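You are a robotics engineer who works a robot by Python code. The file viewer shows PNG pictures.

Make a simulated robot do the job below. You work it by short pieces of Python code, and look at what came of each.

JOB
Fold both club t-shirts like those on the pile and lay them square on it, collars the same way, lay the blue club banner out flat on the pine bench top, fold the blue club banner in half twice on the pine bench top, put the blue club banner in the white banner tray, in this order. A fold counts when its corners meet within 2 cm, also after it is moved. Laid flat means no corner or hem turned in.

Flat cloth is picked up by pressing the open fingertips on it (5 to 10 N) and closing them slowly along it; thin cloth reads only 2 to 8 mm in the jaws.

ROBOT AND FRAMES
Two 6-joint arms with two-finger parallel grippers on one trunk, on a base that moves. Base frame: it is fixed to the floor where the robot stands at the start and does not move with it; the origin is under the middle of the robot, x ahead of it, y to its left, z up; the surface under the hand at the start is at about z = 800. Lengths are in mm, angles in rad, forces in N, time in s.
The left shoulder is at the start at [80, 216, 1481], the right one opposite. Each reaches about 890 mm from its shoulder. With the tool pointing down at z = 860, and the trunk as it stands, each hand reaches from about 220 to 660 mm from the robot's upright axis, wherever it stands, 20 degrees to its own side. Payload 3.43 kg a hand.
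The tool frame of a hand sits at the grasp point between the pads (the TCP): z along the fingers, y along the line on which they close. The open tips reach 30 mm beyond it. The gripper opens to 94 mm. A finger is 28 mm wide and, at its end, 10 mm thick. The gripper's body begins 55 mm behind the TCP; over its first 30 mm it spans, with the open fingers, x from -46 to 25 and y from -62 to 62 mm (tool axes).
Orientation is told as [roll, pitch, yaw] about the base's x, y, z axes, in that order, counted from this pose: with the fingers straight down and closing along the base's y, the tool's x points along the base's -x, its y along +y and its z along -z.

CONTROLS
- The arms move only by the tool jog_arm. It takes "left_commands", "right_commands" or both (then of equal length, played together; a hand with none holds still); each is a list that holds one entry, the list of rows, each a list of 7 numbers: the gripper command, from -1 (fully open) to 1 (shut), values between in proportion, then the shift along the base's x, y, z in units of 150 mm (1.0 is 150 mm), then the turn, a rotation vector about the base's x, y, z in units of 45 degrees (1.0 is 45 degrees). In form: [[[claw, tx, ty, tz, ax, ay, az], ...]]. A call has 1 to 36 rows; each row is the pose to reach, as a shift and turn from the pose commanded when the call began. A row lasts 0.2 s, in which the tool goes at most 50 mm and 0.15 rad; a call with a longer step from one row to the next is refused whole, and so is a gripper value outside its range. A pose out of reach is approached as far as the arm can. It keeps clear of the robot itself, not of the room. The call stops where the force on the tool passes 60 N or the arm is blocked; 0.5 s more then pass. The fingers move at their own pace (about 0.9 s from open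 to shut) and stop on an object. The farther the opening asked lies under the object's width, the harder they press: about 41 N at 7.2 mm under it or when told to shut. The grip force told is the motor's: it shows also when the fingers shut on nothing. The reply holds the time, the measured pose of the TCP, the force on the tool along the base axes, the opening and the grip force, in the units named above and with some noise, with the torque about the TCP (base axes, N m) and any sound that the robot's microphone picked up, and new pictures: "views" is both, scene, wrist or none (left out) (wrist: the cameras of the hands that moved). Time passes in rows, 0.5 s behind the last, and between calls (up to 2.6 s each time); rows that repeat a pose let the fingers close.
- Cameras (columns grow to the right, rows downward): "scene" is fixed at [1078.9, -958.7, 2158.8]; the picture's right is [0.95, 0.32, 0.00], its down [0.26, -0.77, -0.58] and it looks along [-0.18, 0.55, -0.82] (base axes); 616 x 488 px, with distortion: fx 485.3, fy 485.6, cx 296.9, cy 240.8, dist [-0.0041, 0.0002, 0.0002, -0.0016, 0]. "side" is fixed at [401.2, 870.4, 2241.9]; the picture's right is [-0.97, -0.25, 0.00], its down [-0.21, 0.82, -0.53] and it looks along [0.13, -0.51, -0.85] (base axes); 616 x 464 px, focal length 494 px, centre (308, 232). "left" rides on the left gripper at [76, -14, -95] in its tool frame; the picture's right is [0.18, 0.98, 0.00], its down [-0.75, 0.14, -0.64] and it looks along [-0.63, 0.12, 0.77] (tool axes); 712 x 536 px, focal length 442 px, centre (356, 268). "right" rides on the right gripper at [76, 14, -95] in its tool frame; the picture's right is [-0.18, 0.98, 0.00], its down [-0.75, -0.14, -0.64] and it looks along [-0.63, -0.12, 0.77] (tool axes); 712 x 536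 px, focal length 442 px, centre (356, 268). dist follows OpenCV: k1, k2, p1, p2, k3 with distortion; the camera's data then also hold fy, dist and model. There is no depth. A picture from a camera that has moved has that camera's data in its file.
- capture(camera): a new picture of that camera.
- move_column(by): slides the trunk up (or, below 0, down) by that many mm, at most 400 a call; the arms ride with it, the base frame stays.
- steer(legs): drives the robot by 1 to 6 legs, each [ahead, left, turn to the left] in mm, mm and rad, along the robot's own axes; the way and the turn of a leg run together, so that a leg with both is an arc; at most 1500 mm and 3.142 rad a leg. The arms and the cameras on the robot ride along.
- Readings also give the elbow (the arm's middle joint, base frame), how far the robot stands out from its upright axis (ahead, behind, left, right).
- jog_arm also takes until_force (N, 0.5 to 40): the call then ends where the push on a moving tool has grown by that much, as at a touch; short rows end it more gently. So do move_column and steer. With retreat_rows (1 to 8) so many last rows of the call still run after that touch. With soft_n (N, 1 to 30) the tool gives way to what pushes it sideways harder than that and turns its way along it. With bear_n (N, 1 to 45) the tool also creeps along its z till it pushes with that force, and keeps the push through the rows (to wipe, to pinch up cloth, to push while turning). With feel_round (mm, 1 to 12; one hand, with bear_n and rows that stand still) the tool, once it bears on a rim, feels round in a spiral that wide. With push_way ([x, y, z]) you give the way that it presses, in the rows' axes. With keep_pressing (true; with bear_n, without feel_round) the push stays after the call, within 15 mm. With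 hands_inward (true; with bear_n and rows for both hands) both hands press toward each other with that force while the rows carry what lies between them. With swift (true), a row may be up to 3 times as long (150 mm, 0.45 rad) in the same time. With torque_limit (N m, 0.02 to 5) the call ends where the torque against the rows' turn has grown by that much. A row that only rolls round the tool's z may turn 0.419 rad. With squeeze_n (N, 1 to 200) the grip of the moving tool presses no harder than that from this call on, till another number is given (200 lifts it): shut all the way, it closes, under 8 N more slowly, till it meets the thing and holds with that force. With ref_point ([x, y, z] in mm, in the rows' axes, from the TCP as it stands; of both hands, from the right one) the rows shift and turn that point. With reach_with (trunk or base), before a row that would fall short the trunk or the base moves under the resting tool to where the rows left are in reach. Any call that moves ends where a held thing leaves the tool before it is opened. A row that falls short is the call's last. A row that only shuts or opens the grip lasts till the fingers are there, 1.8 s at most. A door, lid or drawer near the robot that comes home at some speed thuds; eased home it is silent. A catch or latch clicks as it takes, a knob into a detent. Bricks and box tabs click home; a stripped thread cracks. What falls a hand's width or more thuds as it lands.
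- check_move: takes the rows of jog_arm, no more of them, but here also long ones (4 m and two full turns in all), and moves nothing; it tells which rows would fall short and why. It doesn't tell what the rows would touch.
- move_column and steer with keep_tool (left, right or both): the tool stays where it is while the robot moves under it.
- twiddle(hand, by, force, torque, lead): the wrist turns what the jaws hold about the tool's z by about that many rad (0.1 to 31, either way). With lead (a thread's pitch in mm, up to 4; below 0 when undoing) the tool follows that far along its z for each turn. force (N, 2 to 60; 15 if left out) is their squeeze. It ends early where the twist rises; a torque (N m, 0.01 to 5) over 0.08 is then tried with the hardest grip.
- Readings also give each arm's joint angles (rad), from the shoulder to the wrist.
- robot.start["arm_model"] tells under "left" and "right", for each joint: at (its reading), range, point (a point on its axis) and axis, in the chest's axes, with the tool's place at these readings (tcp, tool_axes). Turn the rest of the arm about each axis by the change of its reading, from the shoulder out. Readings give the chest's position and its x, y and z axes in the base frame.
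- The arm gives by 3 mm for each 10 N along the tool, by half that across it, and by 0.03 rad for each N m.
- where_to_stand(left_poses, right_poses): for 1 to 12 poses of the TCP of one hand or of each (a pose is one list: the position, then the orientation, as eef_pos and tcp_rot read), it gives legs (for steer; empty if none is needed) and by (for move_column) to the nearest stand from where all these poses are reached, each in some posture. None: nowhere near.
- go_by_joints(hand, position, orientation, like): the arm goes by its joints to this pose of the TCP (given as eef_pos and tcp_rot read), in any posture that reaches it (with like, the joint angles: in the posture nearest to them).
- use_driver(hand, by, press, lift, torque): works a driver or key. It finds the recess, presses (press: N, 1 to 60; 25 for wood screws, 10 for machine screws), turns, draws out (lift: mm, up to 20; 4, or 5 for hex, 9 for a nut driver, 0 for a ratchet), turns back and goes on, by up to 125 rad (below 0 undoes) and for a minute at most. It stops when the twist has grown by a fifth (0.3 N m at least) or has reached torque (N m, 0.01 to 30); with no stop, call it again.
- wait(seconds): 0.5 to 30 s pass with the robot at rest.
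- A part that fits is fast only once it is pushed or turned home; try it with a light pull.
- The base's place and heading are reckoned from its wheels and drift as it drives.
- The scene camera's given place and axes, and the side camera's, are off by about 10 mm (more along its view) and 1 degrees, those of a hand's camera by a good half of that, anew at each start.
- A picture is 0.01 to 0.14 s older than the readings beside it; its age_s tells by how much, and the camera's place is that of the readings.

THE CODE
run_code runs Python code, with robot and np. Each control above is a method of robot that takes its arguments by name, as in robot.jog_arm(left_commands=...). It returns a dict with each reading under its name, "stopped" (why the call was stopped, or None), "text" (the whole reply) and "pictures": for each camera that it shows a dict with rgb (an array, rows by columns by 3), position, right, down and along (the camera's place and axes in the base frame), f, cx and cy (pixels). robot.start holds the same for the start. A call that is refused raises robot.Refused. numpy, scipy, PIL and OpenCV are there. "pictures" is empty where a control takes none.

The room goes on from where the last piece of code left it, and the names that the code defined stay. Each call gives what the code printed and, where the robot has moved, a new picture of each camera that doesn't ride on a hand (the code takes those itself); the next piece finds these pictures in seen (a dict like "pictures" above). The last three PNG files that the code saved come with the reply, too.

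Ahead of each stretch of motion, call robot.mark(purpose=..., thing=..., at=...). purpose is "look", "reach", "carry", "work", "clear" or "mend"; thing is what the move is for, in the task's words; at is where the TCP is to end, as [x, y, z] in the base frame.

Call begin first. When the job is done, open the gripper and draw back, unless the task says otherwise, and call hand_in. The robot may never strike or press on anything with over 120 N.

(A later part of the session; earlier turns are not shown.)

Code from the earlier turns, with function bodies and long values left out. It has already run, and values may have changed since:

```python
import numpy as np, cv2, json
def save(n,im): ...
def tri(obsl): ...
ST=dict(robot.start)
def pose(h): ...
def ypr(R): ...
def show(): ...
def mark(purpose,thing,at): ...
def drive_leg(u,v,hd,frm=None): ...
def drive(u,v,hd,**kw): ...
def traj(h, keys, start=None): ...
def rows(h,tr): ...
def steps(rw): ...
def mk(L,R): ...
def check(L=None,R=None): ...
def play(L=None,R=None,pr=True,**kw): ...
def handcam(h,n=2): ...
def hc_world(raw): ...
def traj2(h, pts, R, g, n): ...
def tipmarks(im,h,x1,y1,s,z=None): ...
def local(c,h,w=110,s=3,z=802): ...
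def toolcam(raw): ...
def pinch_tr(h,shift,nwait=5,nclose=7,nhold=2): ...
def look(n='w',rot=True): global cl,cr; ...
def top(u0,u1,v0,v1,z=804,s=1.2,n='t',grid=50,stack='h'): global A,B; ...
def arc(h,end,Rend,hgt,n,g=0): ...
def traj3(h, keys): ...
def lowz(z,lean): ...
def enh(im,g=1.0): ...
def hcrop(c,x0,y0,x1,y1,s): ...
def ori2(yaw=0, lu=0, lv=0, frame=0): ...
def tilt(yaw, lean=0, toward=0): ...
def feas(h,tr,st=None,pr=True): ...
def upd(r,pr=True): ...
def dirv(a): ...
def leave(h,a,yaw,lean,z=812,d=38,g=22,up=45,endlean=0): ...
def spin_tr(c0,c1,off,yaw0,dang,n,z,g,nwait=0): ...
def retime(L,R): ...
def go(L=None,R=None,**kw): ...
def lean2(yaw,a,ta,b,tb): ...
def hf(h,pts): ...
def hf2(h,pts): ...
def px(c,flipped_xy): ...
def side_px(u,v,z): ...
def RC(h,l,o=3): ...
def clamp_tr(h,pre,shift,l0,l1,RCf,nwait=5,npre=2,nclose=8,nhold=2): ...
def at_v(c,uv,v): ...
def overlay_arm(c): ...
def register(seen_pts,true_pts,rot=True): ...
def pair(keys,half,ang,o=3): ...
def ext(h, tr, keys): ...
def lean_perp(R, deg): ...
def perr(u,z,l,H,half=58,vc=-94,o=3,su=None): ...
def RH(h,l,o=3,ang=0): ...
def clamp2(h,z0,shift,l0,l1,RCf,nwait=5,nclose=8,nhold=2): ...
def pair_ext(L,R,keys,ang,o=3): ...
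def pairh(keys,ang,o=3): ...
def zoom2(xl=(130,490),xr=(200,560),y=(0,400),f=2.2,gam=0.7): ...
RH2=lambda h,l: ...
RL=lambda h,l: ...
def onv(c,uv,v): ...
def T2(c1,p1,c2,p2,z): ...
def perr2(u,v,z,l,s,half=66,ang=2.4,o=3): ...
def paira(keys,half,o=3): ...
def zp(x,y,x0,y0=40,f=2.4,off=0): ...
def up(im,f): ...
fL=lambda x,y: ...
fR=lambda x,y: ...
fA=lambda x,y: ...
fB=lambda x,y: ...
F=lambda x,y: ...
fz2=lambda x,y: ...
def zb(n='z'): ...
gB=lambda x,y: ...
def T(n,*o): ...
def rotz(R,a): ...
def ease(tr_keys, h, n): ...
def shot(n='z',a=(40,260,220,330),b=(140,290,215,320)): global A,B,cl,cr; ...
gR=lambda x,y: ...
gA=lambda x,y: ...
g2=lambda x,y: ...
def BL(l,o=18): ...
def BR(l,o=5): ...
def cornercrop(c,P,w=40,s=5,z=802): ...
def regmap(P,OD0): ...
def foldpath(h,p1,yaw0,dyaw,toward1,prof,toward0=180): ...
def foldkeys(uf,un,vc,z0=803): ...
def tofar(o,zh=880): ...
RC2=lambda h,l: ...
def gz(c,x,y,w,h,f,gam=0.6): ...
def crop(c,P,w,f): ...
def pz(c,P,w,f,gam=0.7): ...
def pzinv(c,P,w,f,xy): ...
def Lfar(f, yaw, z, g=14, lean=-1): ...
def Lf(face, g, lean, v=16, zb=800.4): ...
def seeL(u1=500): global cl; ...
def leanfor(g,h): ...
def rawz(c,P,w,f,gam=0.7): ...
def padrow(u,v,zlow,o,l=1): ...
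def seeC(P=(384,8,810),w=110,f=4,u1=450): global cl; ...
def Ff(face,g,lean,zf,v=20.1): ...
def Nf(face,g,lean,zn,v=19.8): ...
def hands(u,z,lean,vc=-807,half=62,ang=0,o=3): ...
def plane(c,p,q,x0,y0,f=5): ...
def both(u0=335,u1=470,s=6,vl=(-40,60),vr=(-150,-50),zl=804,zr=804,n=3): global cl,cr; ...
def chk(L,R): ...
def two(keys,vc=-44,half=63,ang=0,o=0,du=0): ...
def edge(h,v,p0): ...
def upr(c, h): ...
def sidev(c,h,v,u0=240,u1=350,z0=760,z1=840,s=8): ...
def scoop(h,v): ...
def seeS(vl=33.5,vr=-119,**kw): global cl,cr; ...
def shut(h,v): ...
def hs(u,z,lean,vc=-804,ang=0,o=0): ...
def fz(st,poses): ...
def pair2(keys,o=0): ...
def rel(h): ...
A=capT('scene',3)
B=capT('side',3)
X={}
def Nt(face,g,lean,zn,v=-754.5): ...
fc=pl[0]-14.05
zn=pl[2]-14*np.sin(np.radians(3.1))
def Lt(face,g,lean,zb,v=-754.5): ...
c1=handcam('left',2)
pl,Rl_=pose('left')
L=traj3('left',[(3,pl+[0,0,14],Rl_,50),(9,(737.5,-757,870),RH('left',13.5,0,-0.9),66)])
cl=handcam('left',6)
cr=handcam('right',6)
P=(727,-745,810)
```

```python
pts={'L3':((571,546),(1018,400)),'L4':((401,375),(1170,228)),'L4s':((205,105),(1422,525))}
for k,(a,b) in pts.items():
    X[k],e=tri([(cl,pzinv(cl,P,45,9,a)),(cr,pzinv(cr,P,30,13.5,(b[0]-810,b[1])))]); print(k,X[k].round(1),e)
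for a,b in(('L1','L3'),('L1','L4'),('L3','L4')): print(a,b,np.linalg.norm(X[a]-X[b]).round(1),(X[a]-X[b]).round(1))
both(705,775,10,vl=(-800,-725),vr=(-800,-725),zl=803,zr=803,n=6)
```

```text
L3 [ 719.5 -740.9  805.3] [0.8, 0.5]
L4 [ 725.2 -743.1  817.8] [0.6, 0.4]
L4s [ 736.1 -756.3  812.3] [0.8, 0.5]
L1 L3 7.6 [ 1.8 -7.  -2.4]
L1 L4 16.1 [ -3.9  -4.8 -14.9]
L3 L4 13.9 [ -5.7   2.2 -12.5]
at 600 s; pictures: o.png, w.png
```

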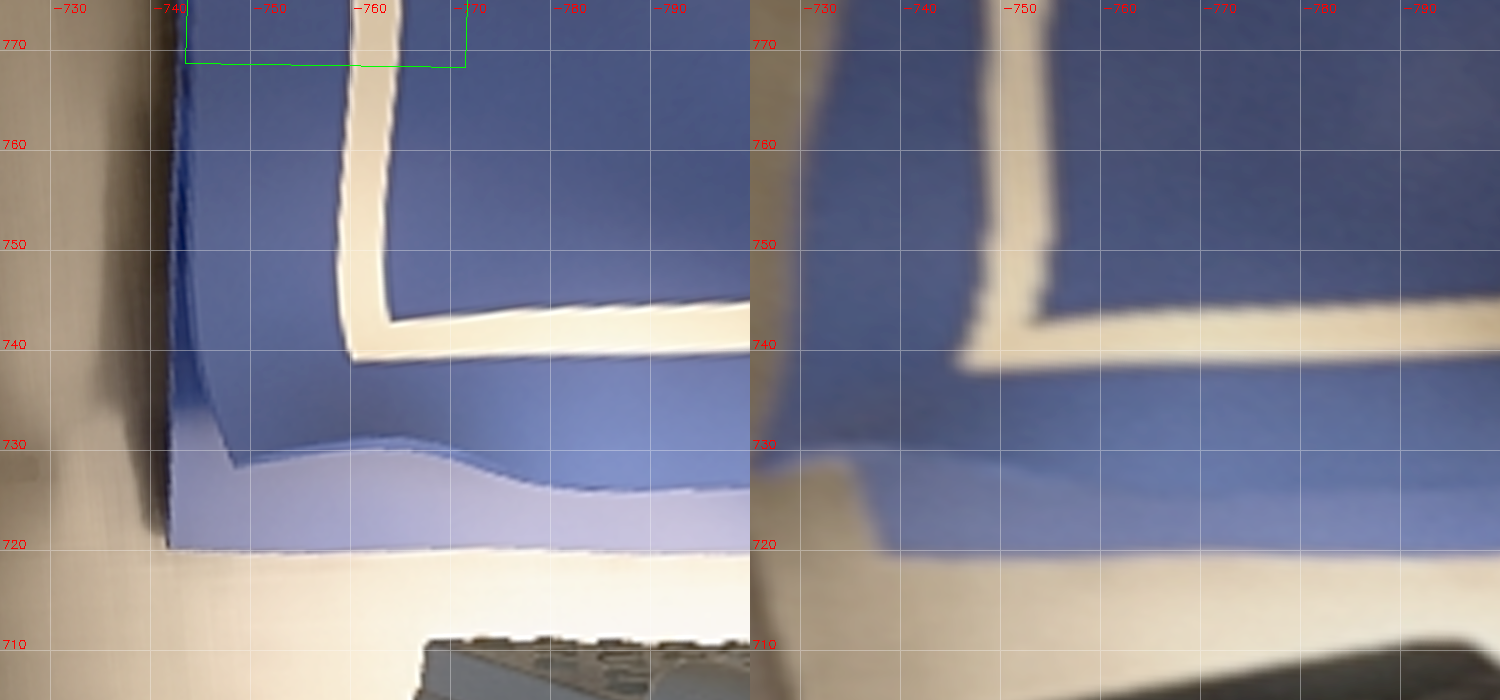

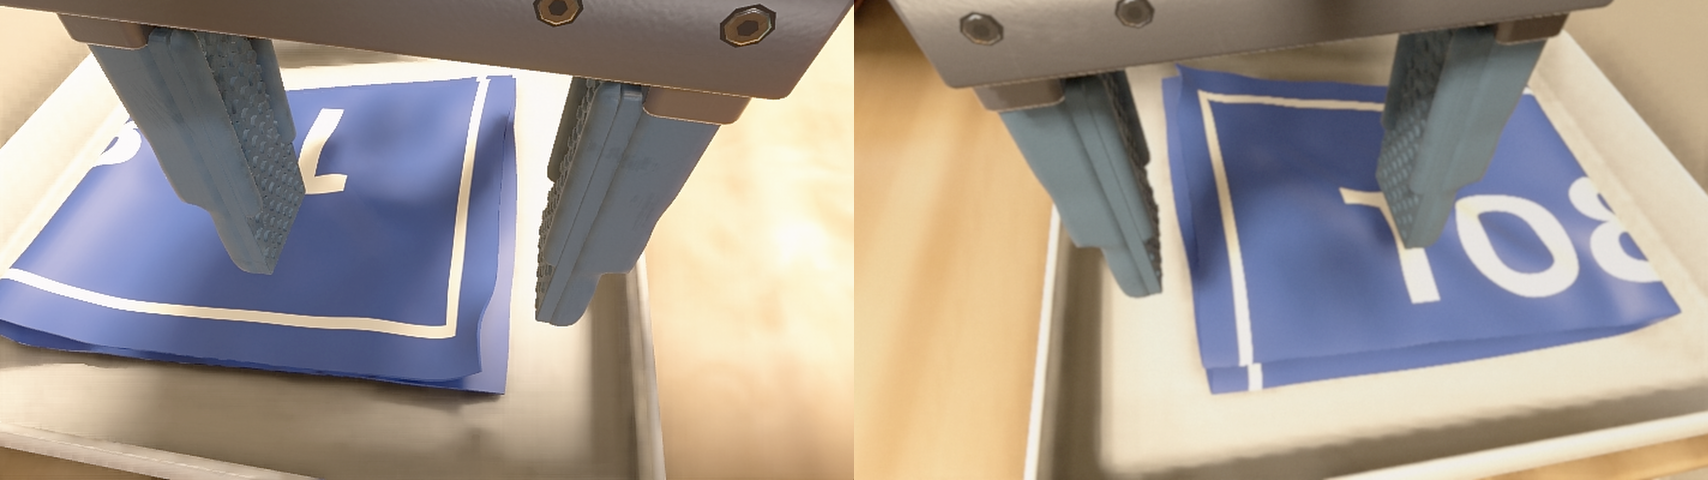

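```python
mark('clear','blue club banner',(560,-640,1090))
L=traj3('left',[(4,(722,-748,950),RH('left',22,0,-3),70),(12,(580,-630,1065),RH('left',42,0,-14),80)])
Rt=traj3('right',[(4,(720,-884,950),RH('right',22,0,-3),70),(12,(520,-880,1065),RH('right',42,0,-14),80)])
go(L,Rt)
top(300,1040,-980,-430,z=830,s=1.4,n='t')
save('c',np.hstack([rawz(A,(835,-805,810),75,5),rawz(B,(835,-805,810),75,5)]))
```

```text
Traceback (most recent call last):
  File "code252", line 4, in <module>
    go(L,Rt)
    ~~^^^^^^
  File "code40", line 16, in go
    if 'every row is in reach' not in r['text']: raise RuntimeError(r['text'])
                                                 ^^^^^^^^^^^^^^^^^^^^^^^^^^^^^
RuntimeError: right hand would fall short: row 12 (row 12: joint 3 at its end (1 is at the shoulder); short by 17.0 mm and 0.017 rad; the last pose is in reach with the trunk moved by 50.0 mm; with reach_with the robot looks for a place from which the rows are in reach)
at 600 s; pictures: scene, side
```

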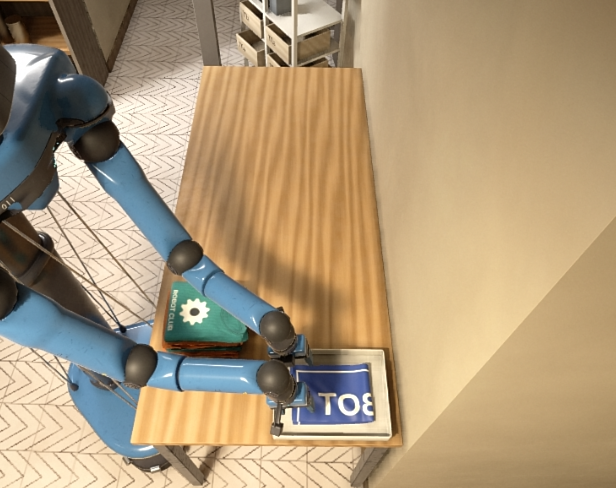

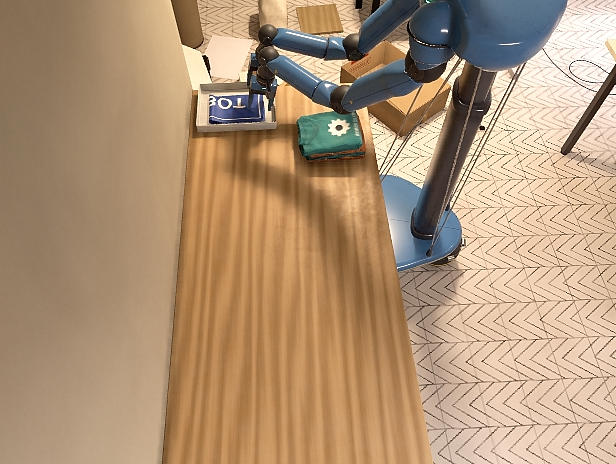

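```python
mark('clear','blue club banner',(640,-630,1100))
L=traj3('left',[(4,(725,-748,950),RH('left',22,0,-3),70),(11,(660,-630,1080),RH('left',42,0,-14),80)])
Rt=traj3('right',[(4,(723,-884,950),RH('right',22,0,-3),70),(11,(600,-900,1080),RH('right',42,0,-14),80)])
go(L,Rt); print(ST['left_elbow'],ST['right_elbow'])
top(300,1040,-980,-430,z=830,s=1.4,n='t')
save('c',np.hstack([rawz(A,(835,-805,810),75,5),rawz(B,(835,-805,810),50,7.5)]))
cl=handcam('left',3); cr=handcam('right',3)
save('w',np.hstack([upr(cl,'left'),upr(cr,'right')]))
```

```text
left tip [ 660.3 -630.1 1079.5] ori [-104.1   -0.2   41.9] gap 80.2 grip 0.0 F [ 3.6 -0.3  0.1] q [-0.42  0.24  0.    2.34 -0.3  -1.88 -1.34]
right tip [ 600.2 -899.6 1080.1] ori [ 76.    0.1 -41.9] gap 78.5 grip 0.2 F [-1.3 -1.7  0.3] q [-0.08  0.21  0.    2.39 -0.04 -1.87 -1.54]
t 603.0 stand [ 123.1 -574.8  -14.9 1348.8] stopped None
[465.0, -355.0, 1006.0] [467.0, -727.0, 1002.0]
at 603 s; pictures: scene, side, t.png, c.png, w.png
```

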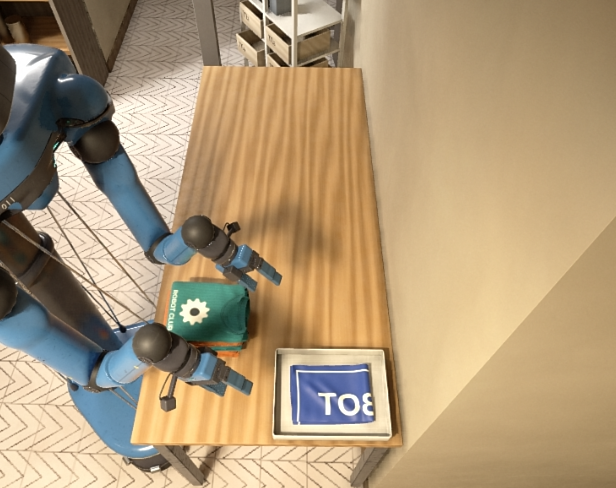

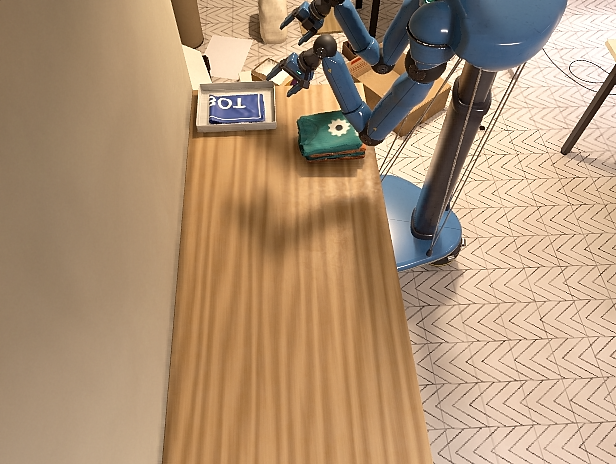

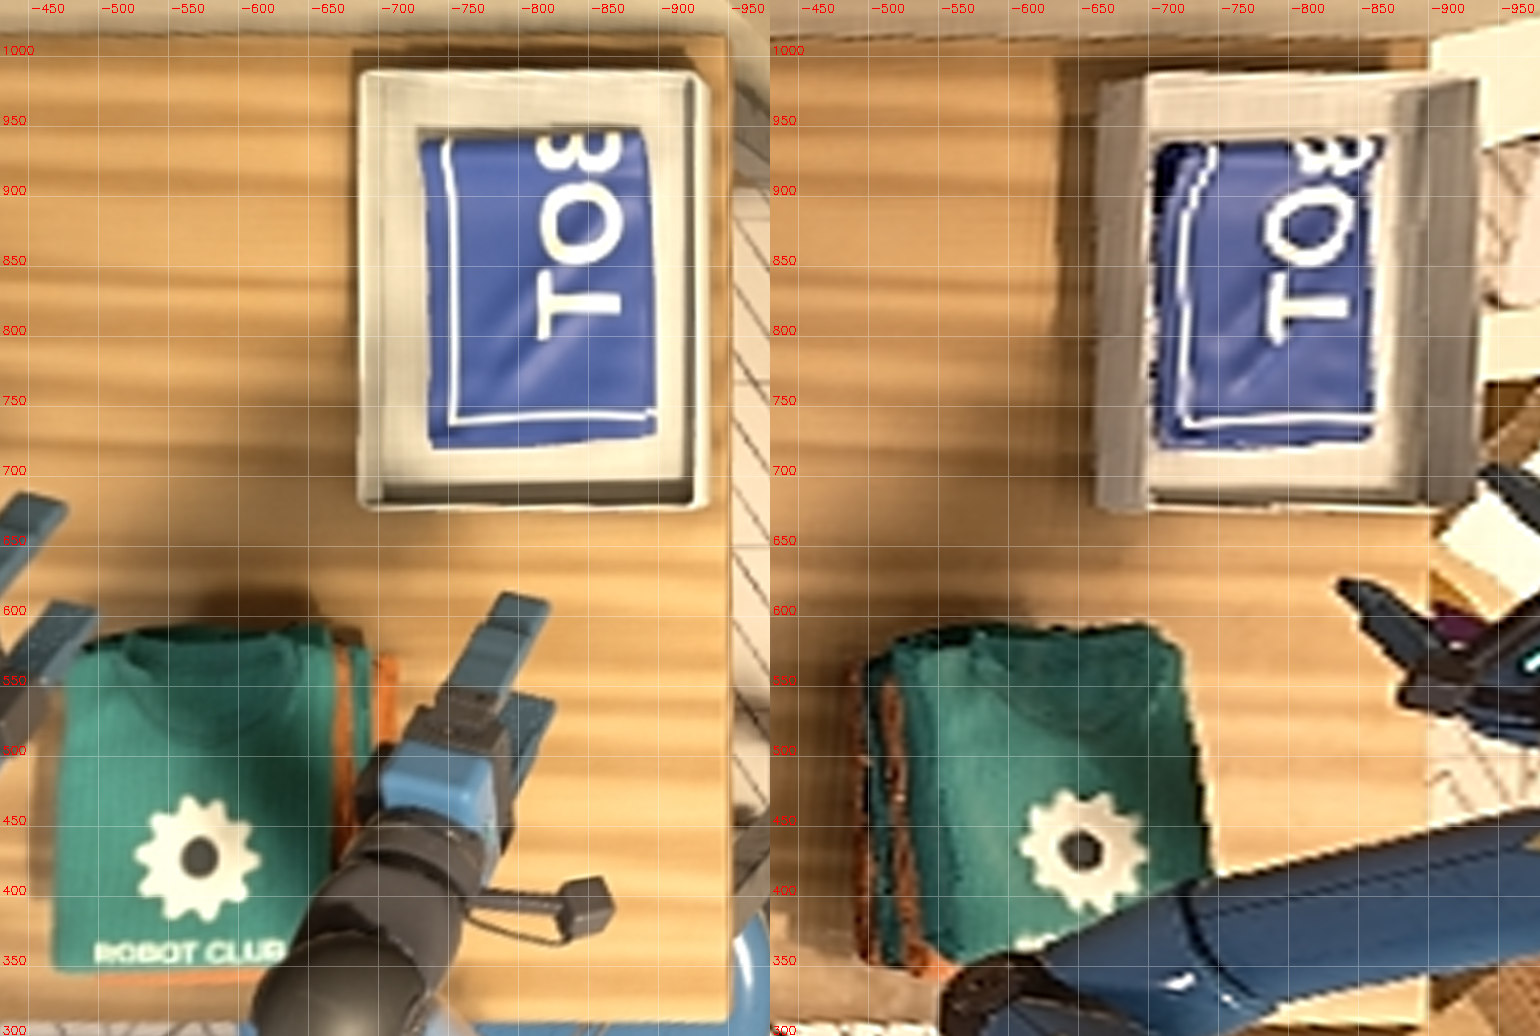

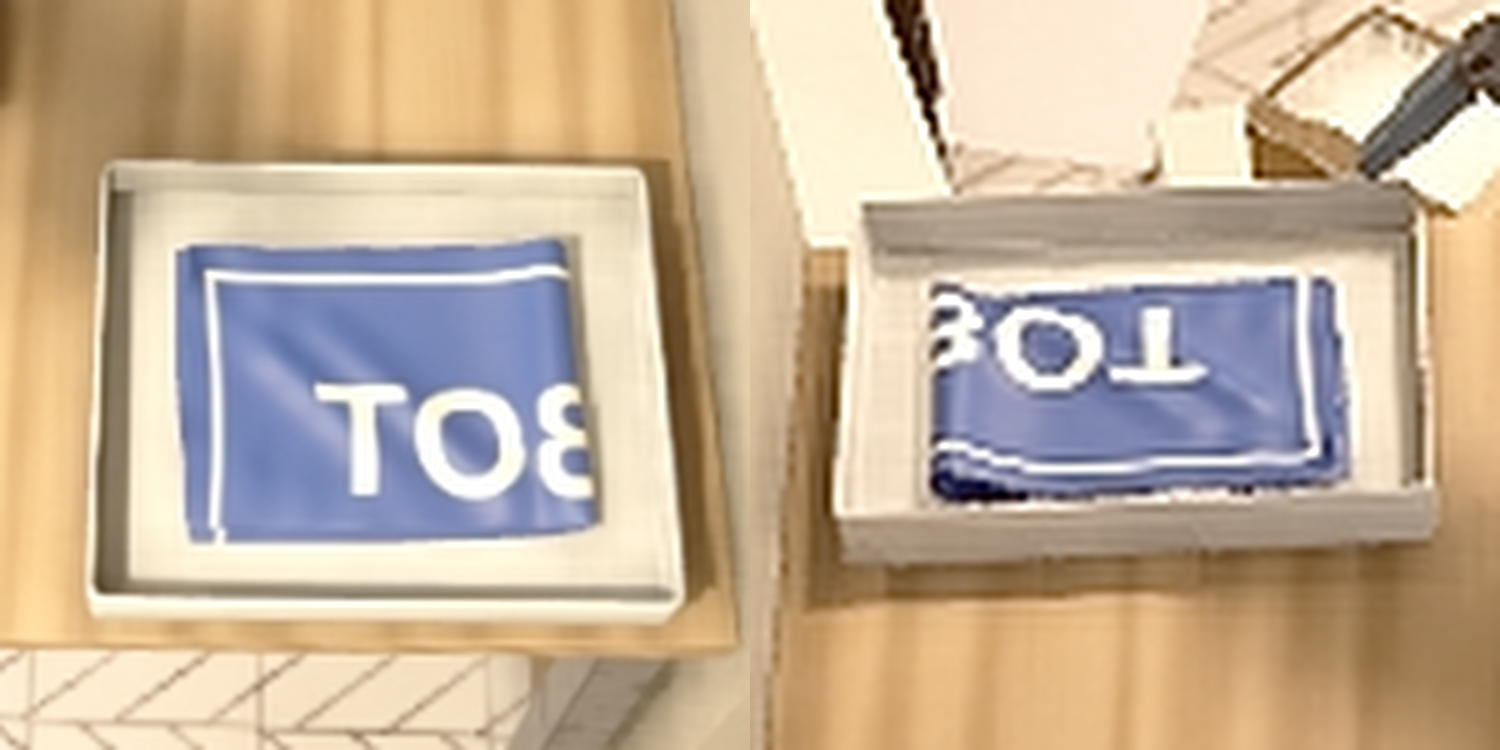

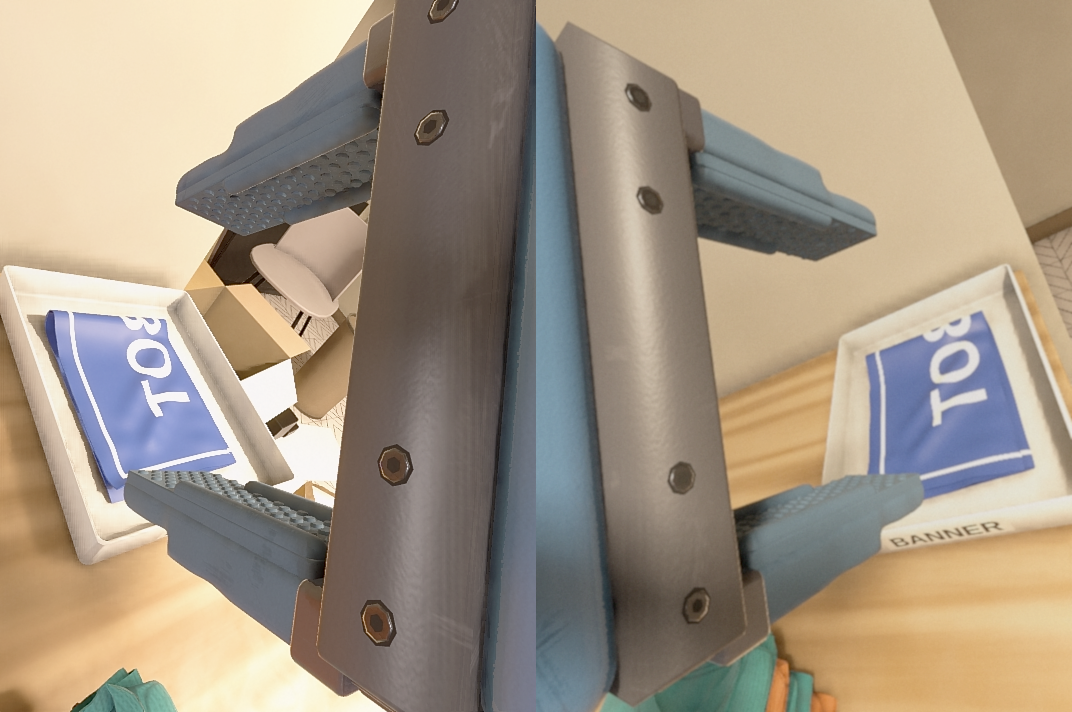

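Request:
hand_in()

```text
Handed in.
```

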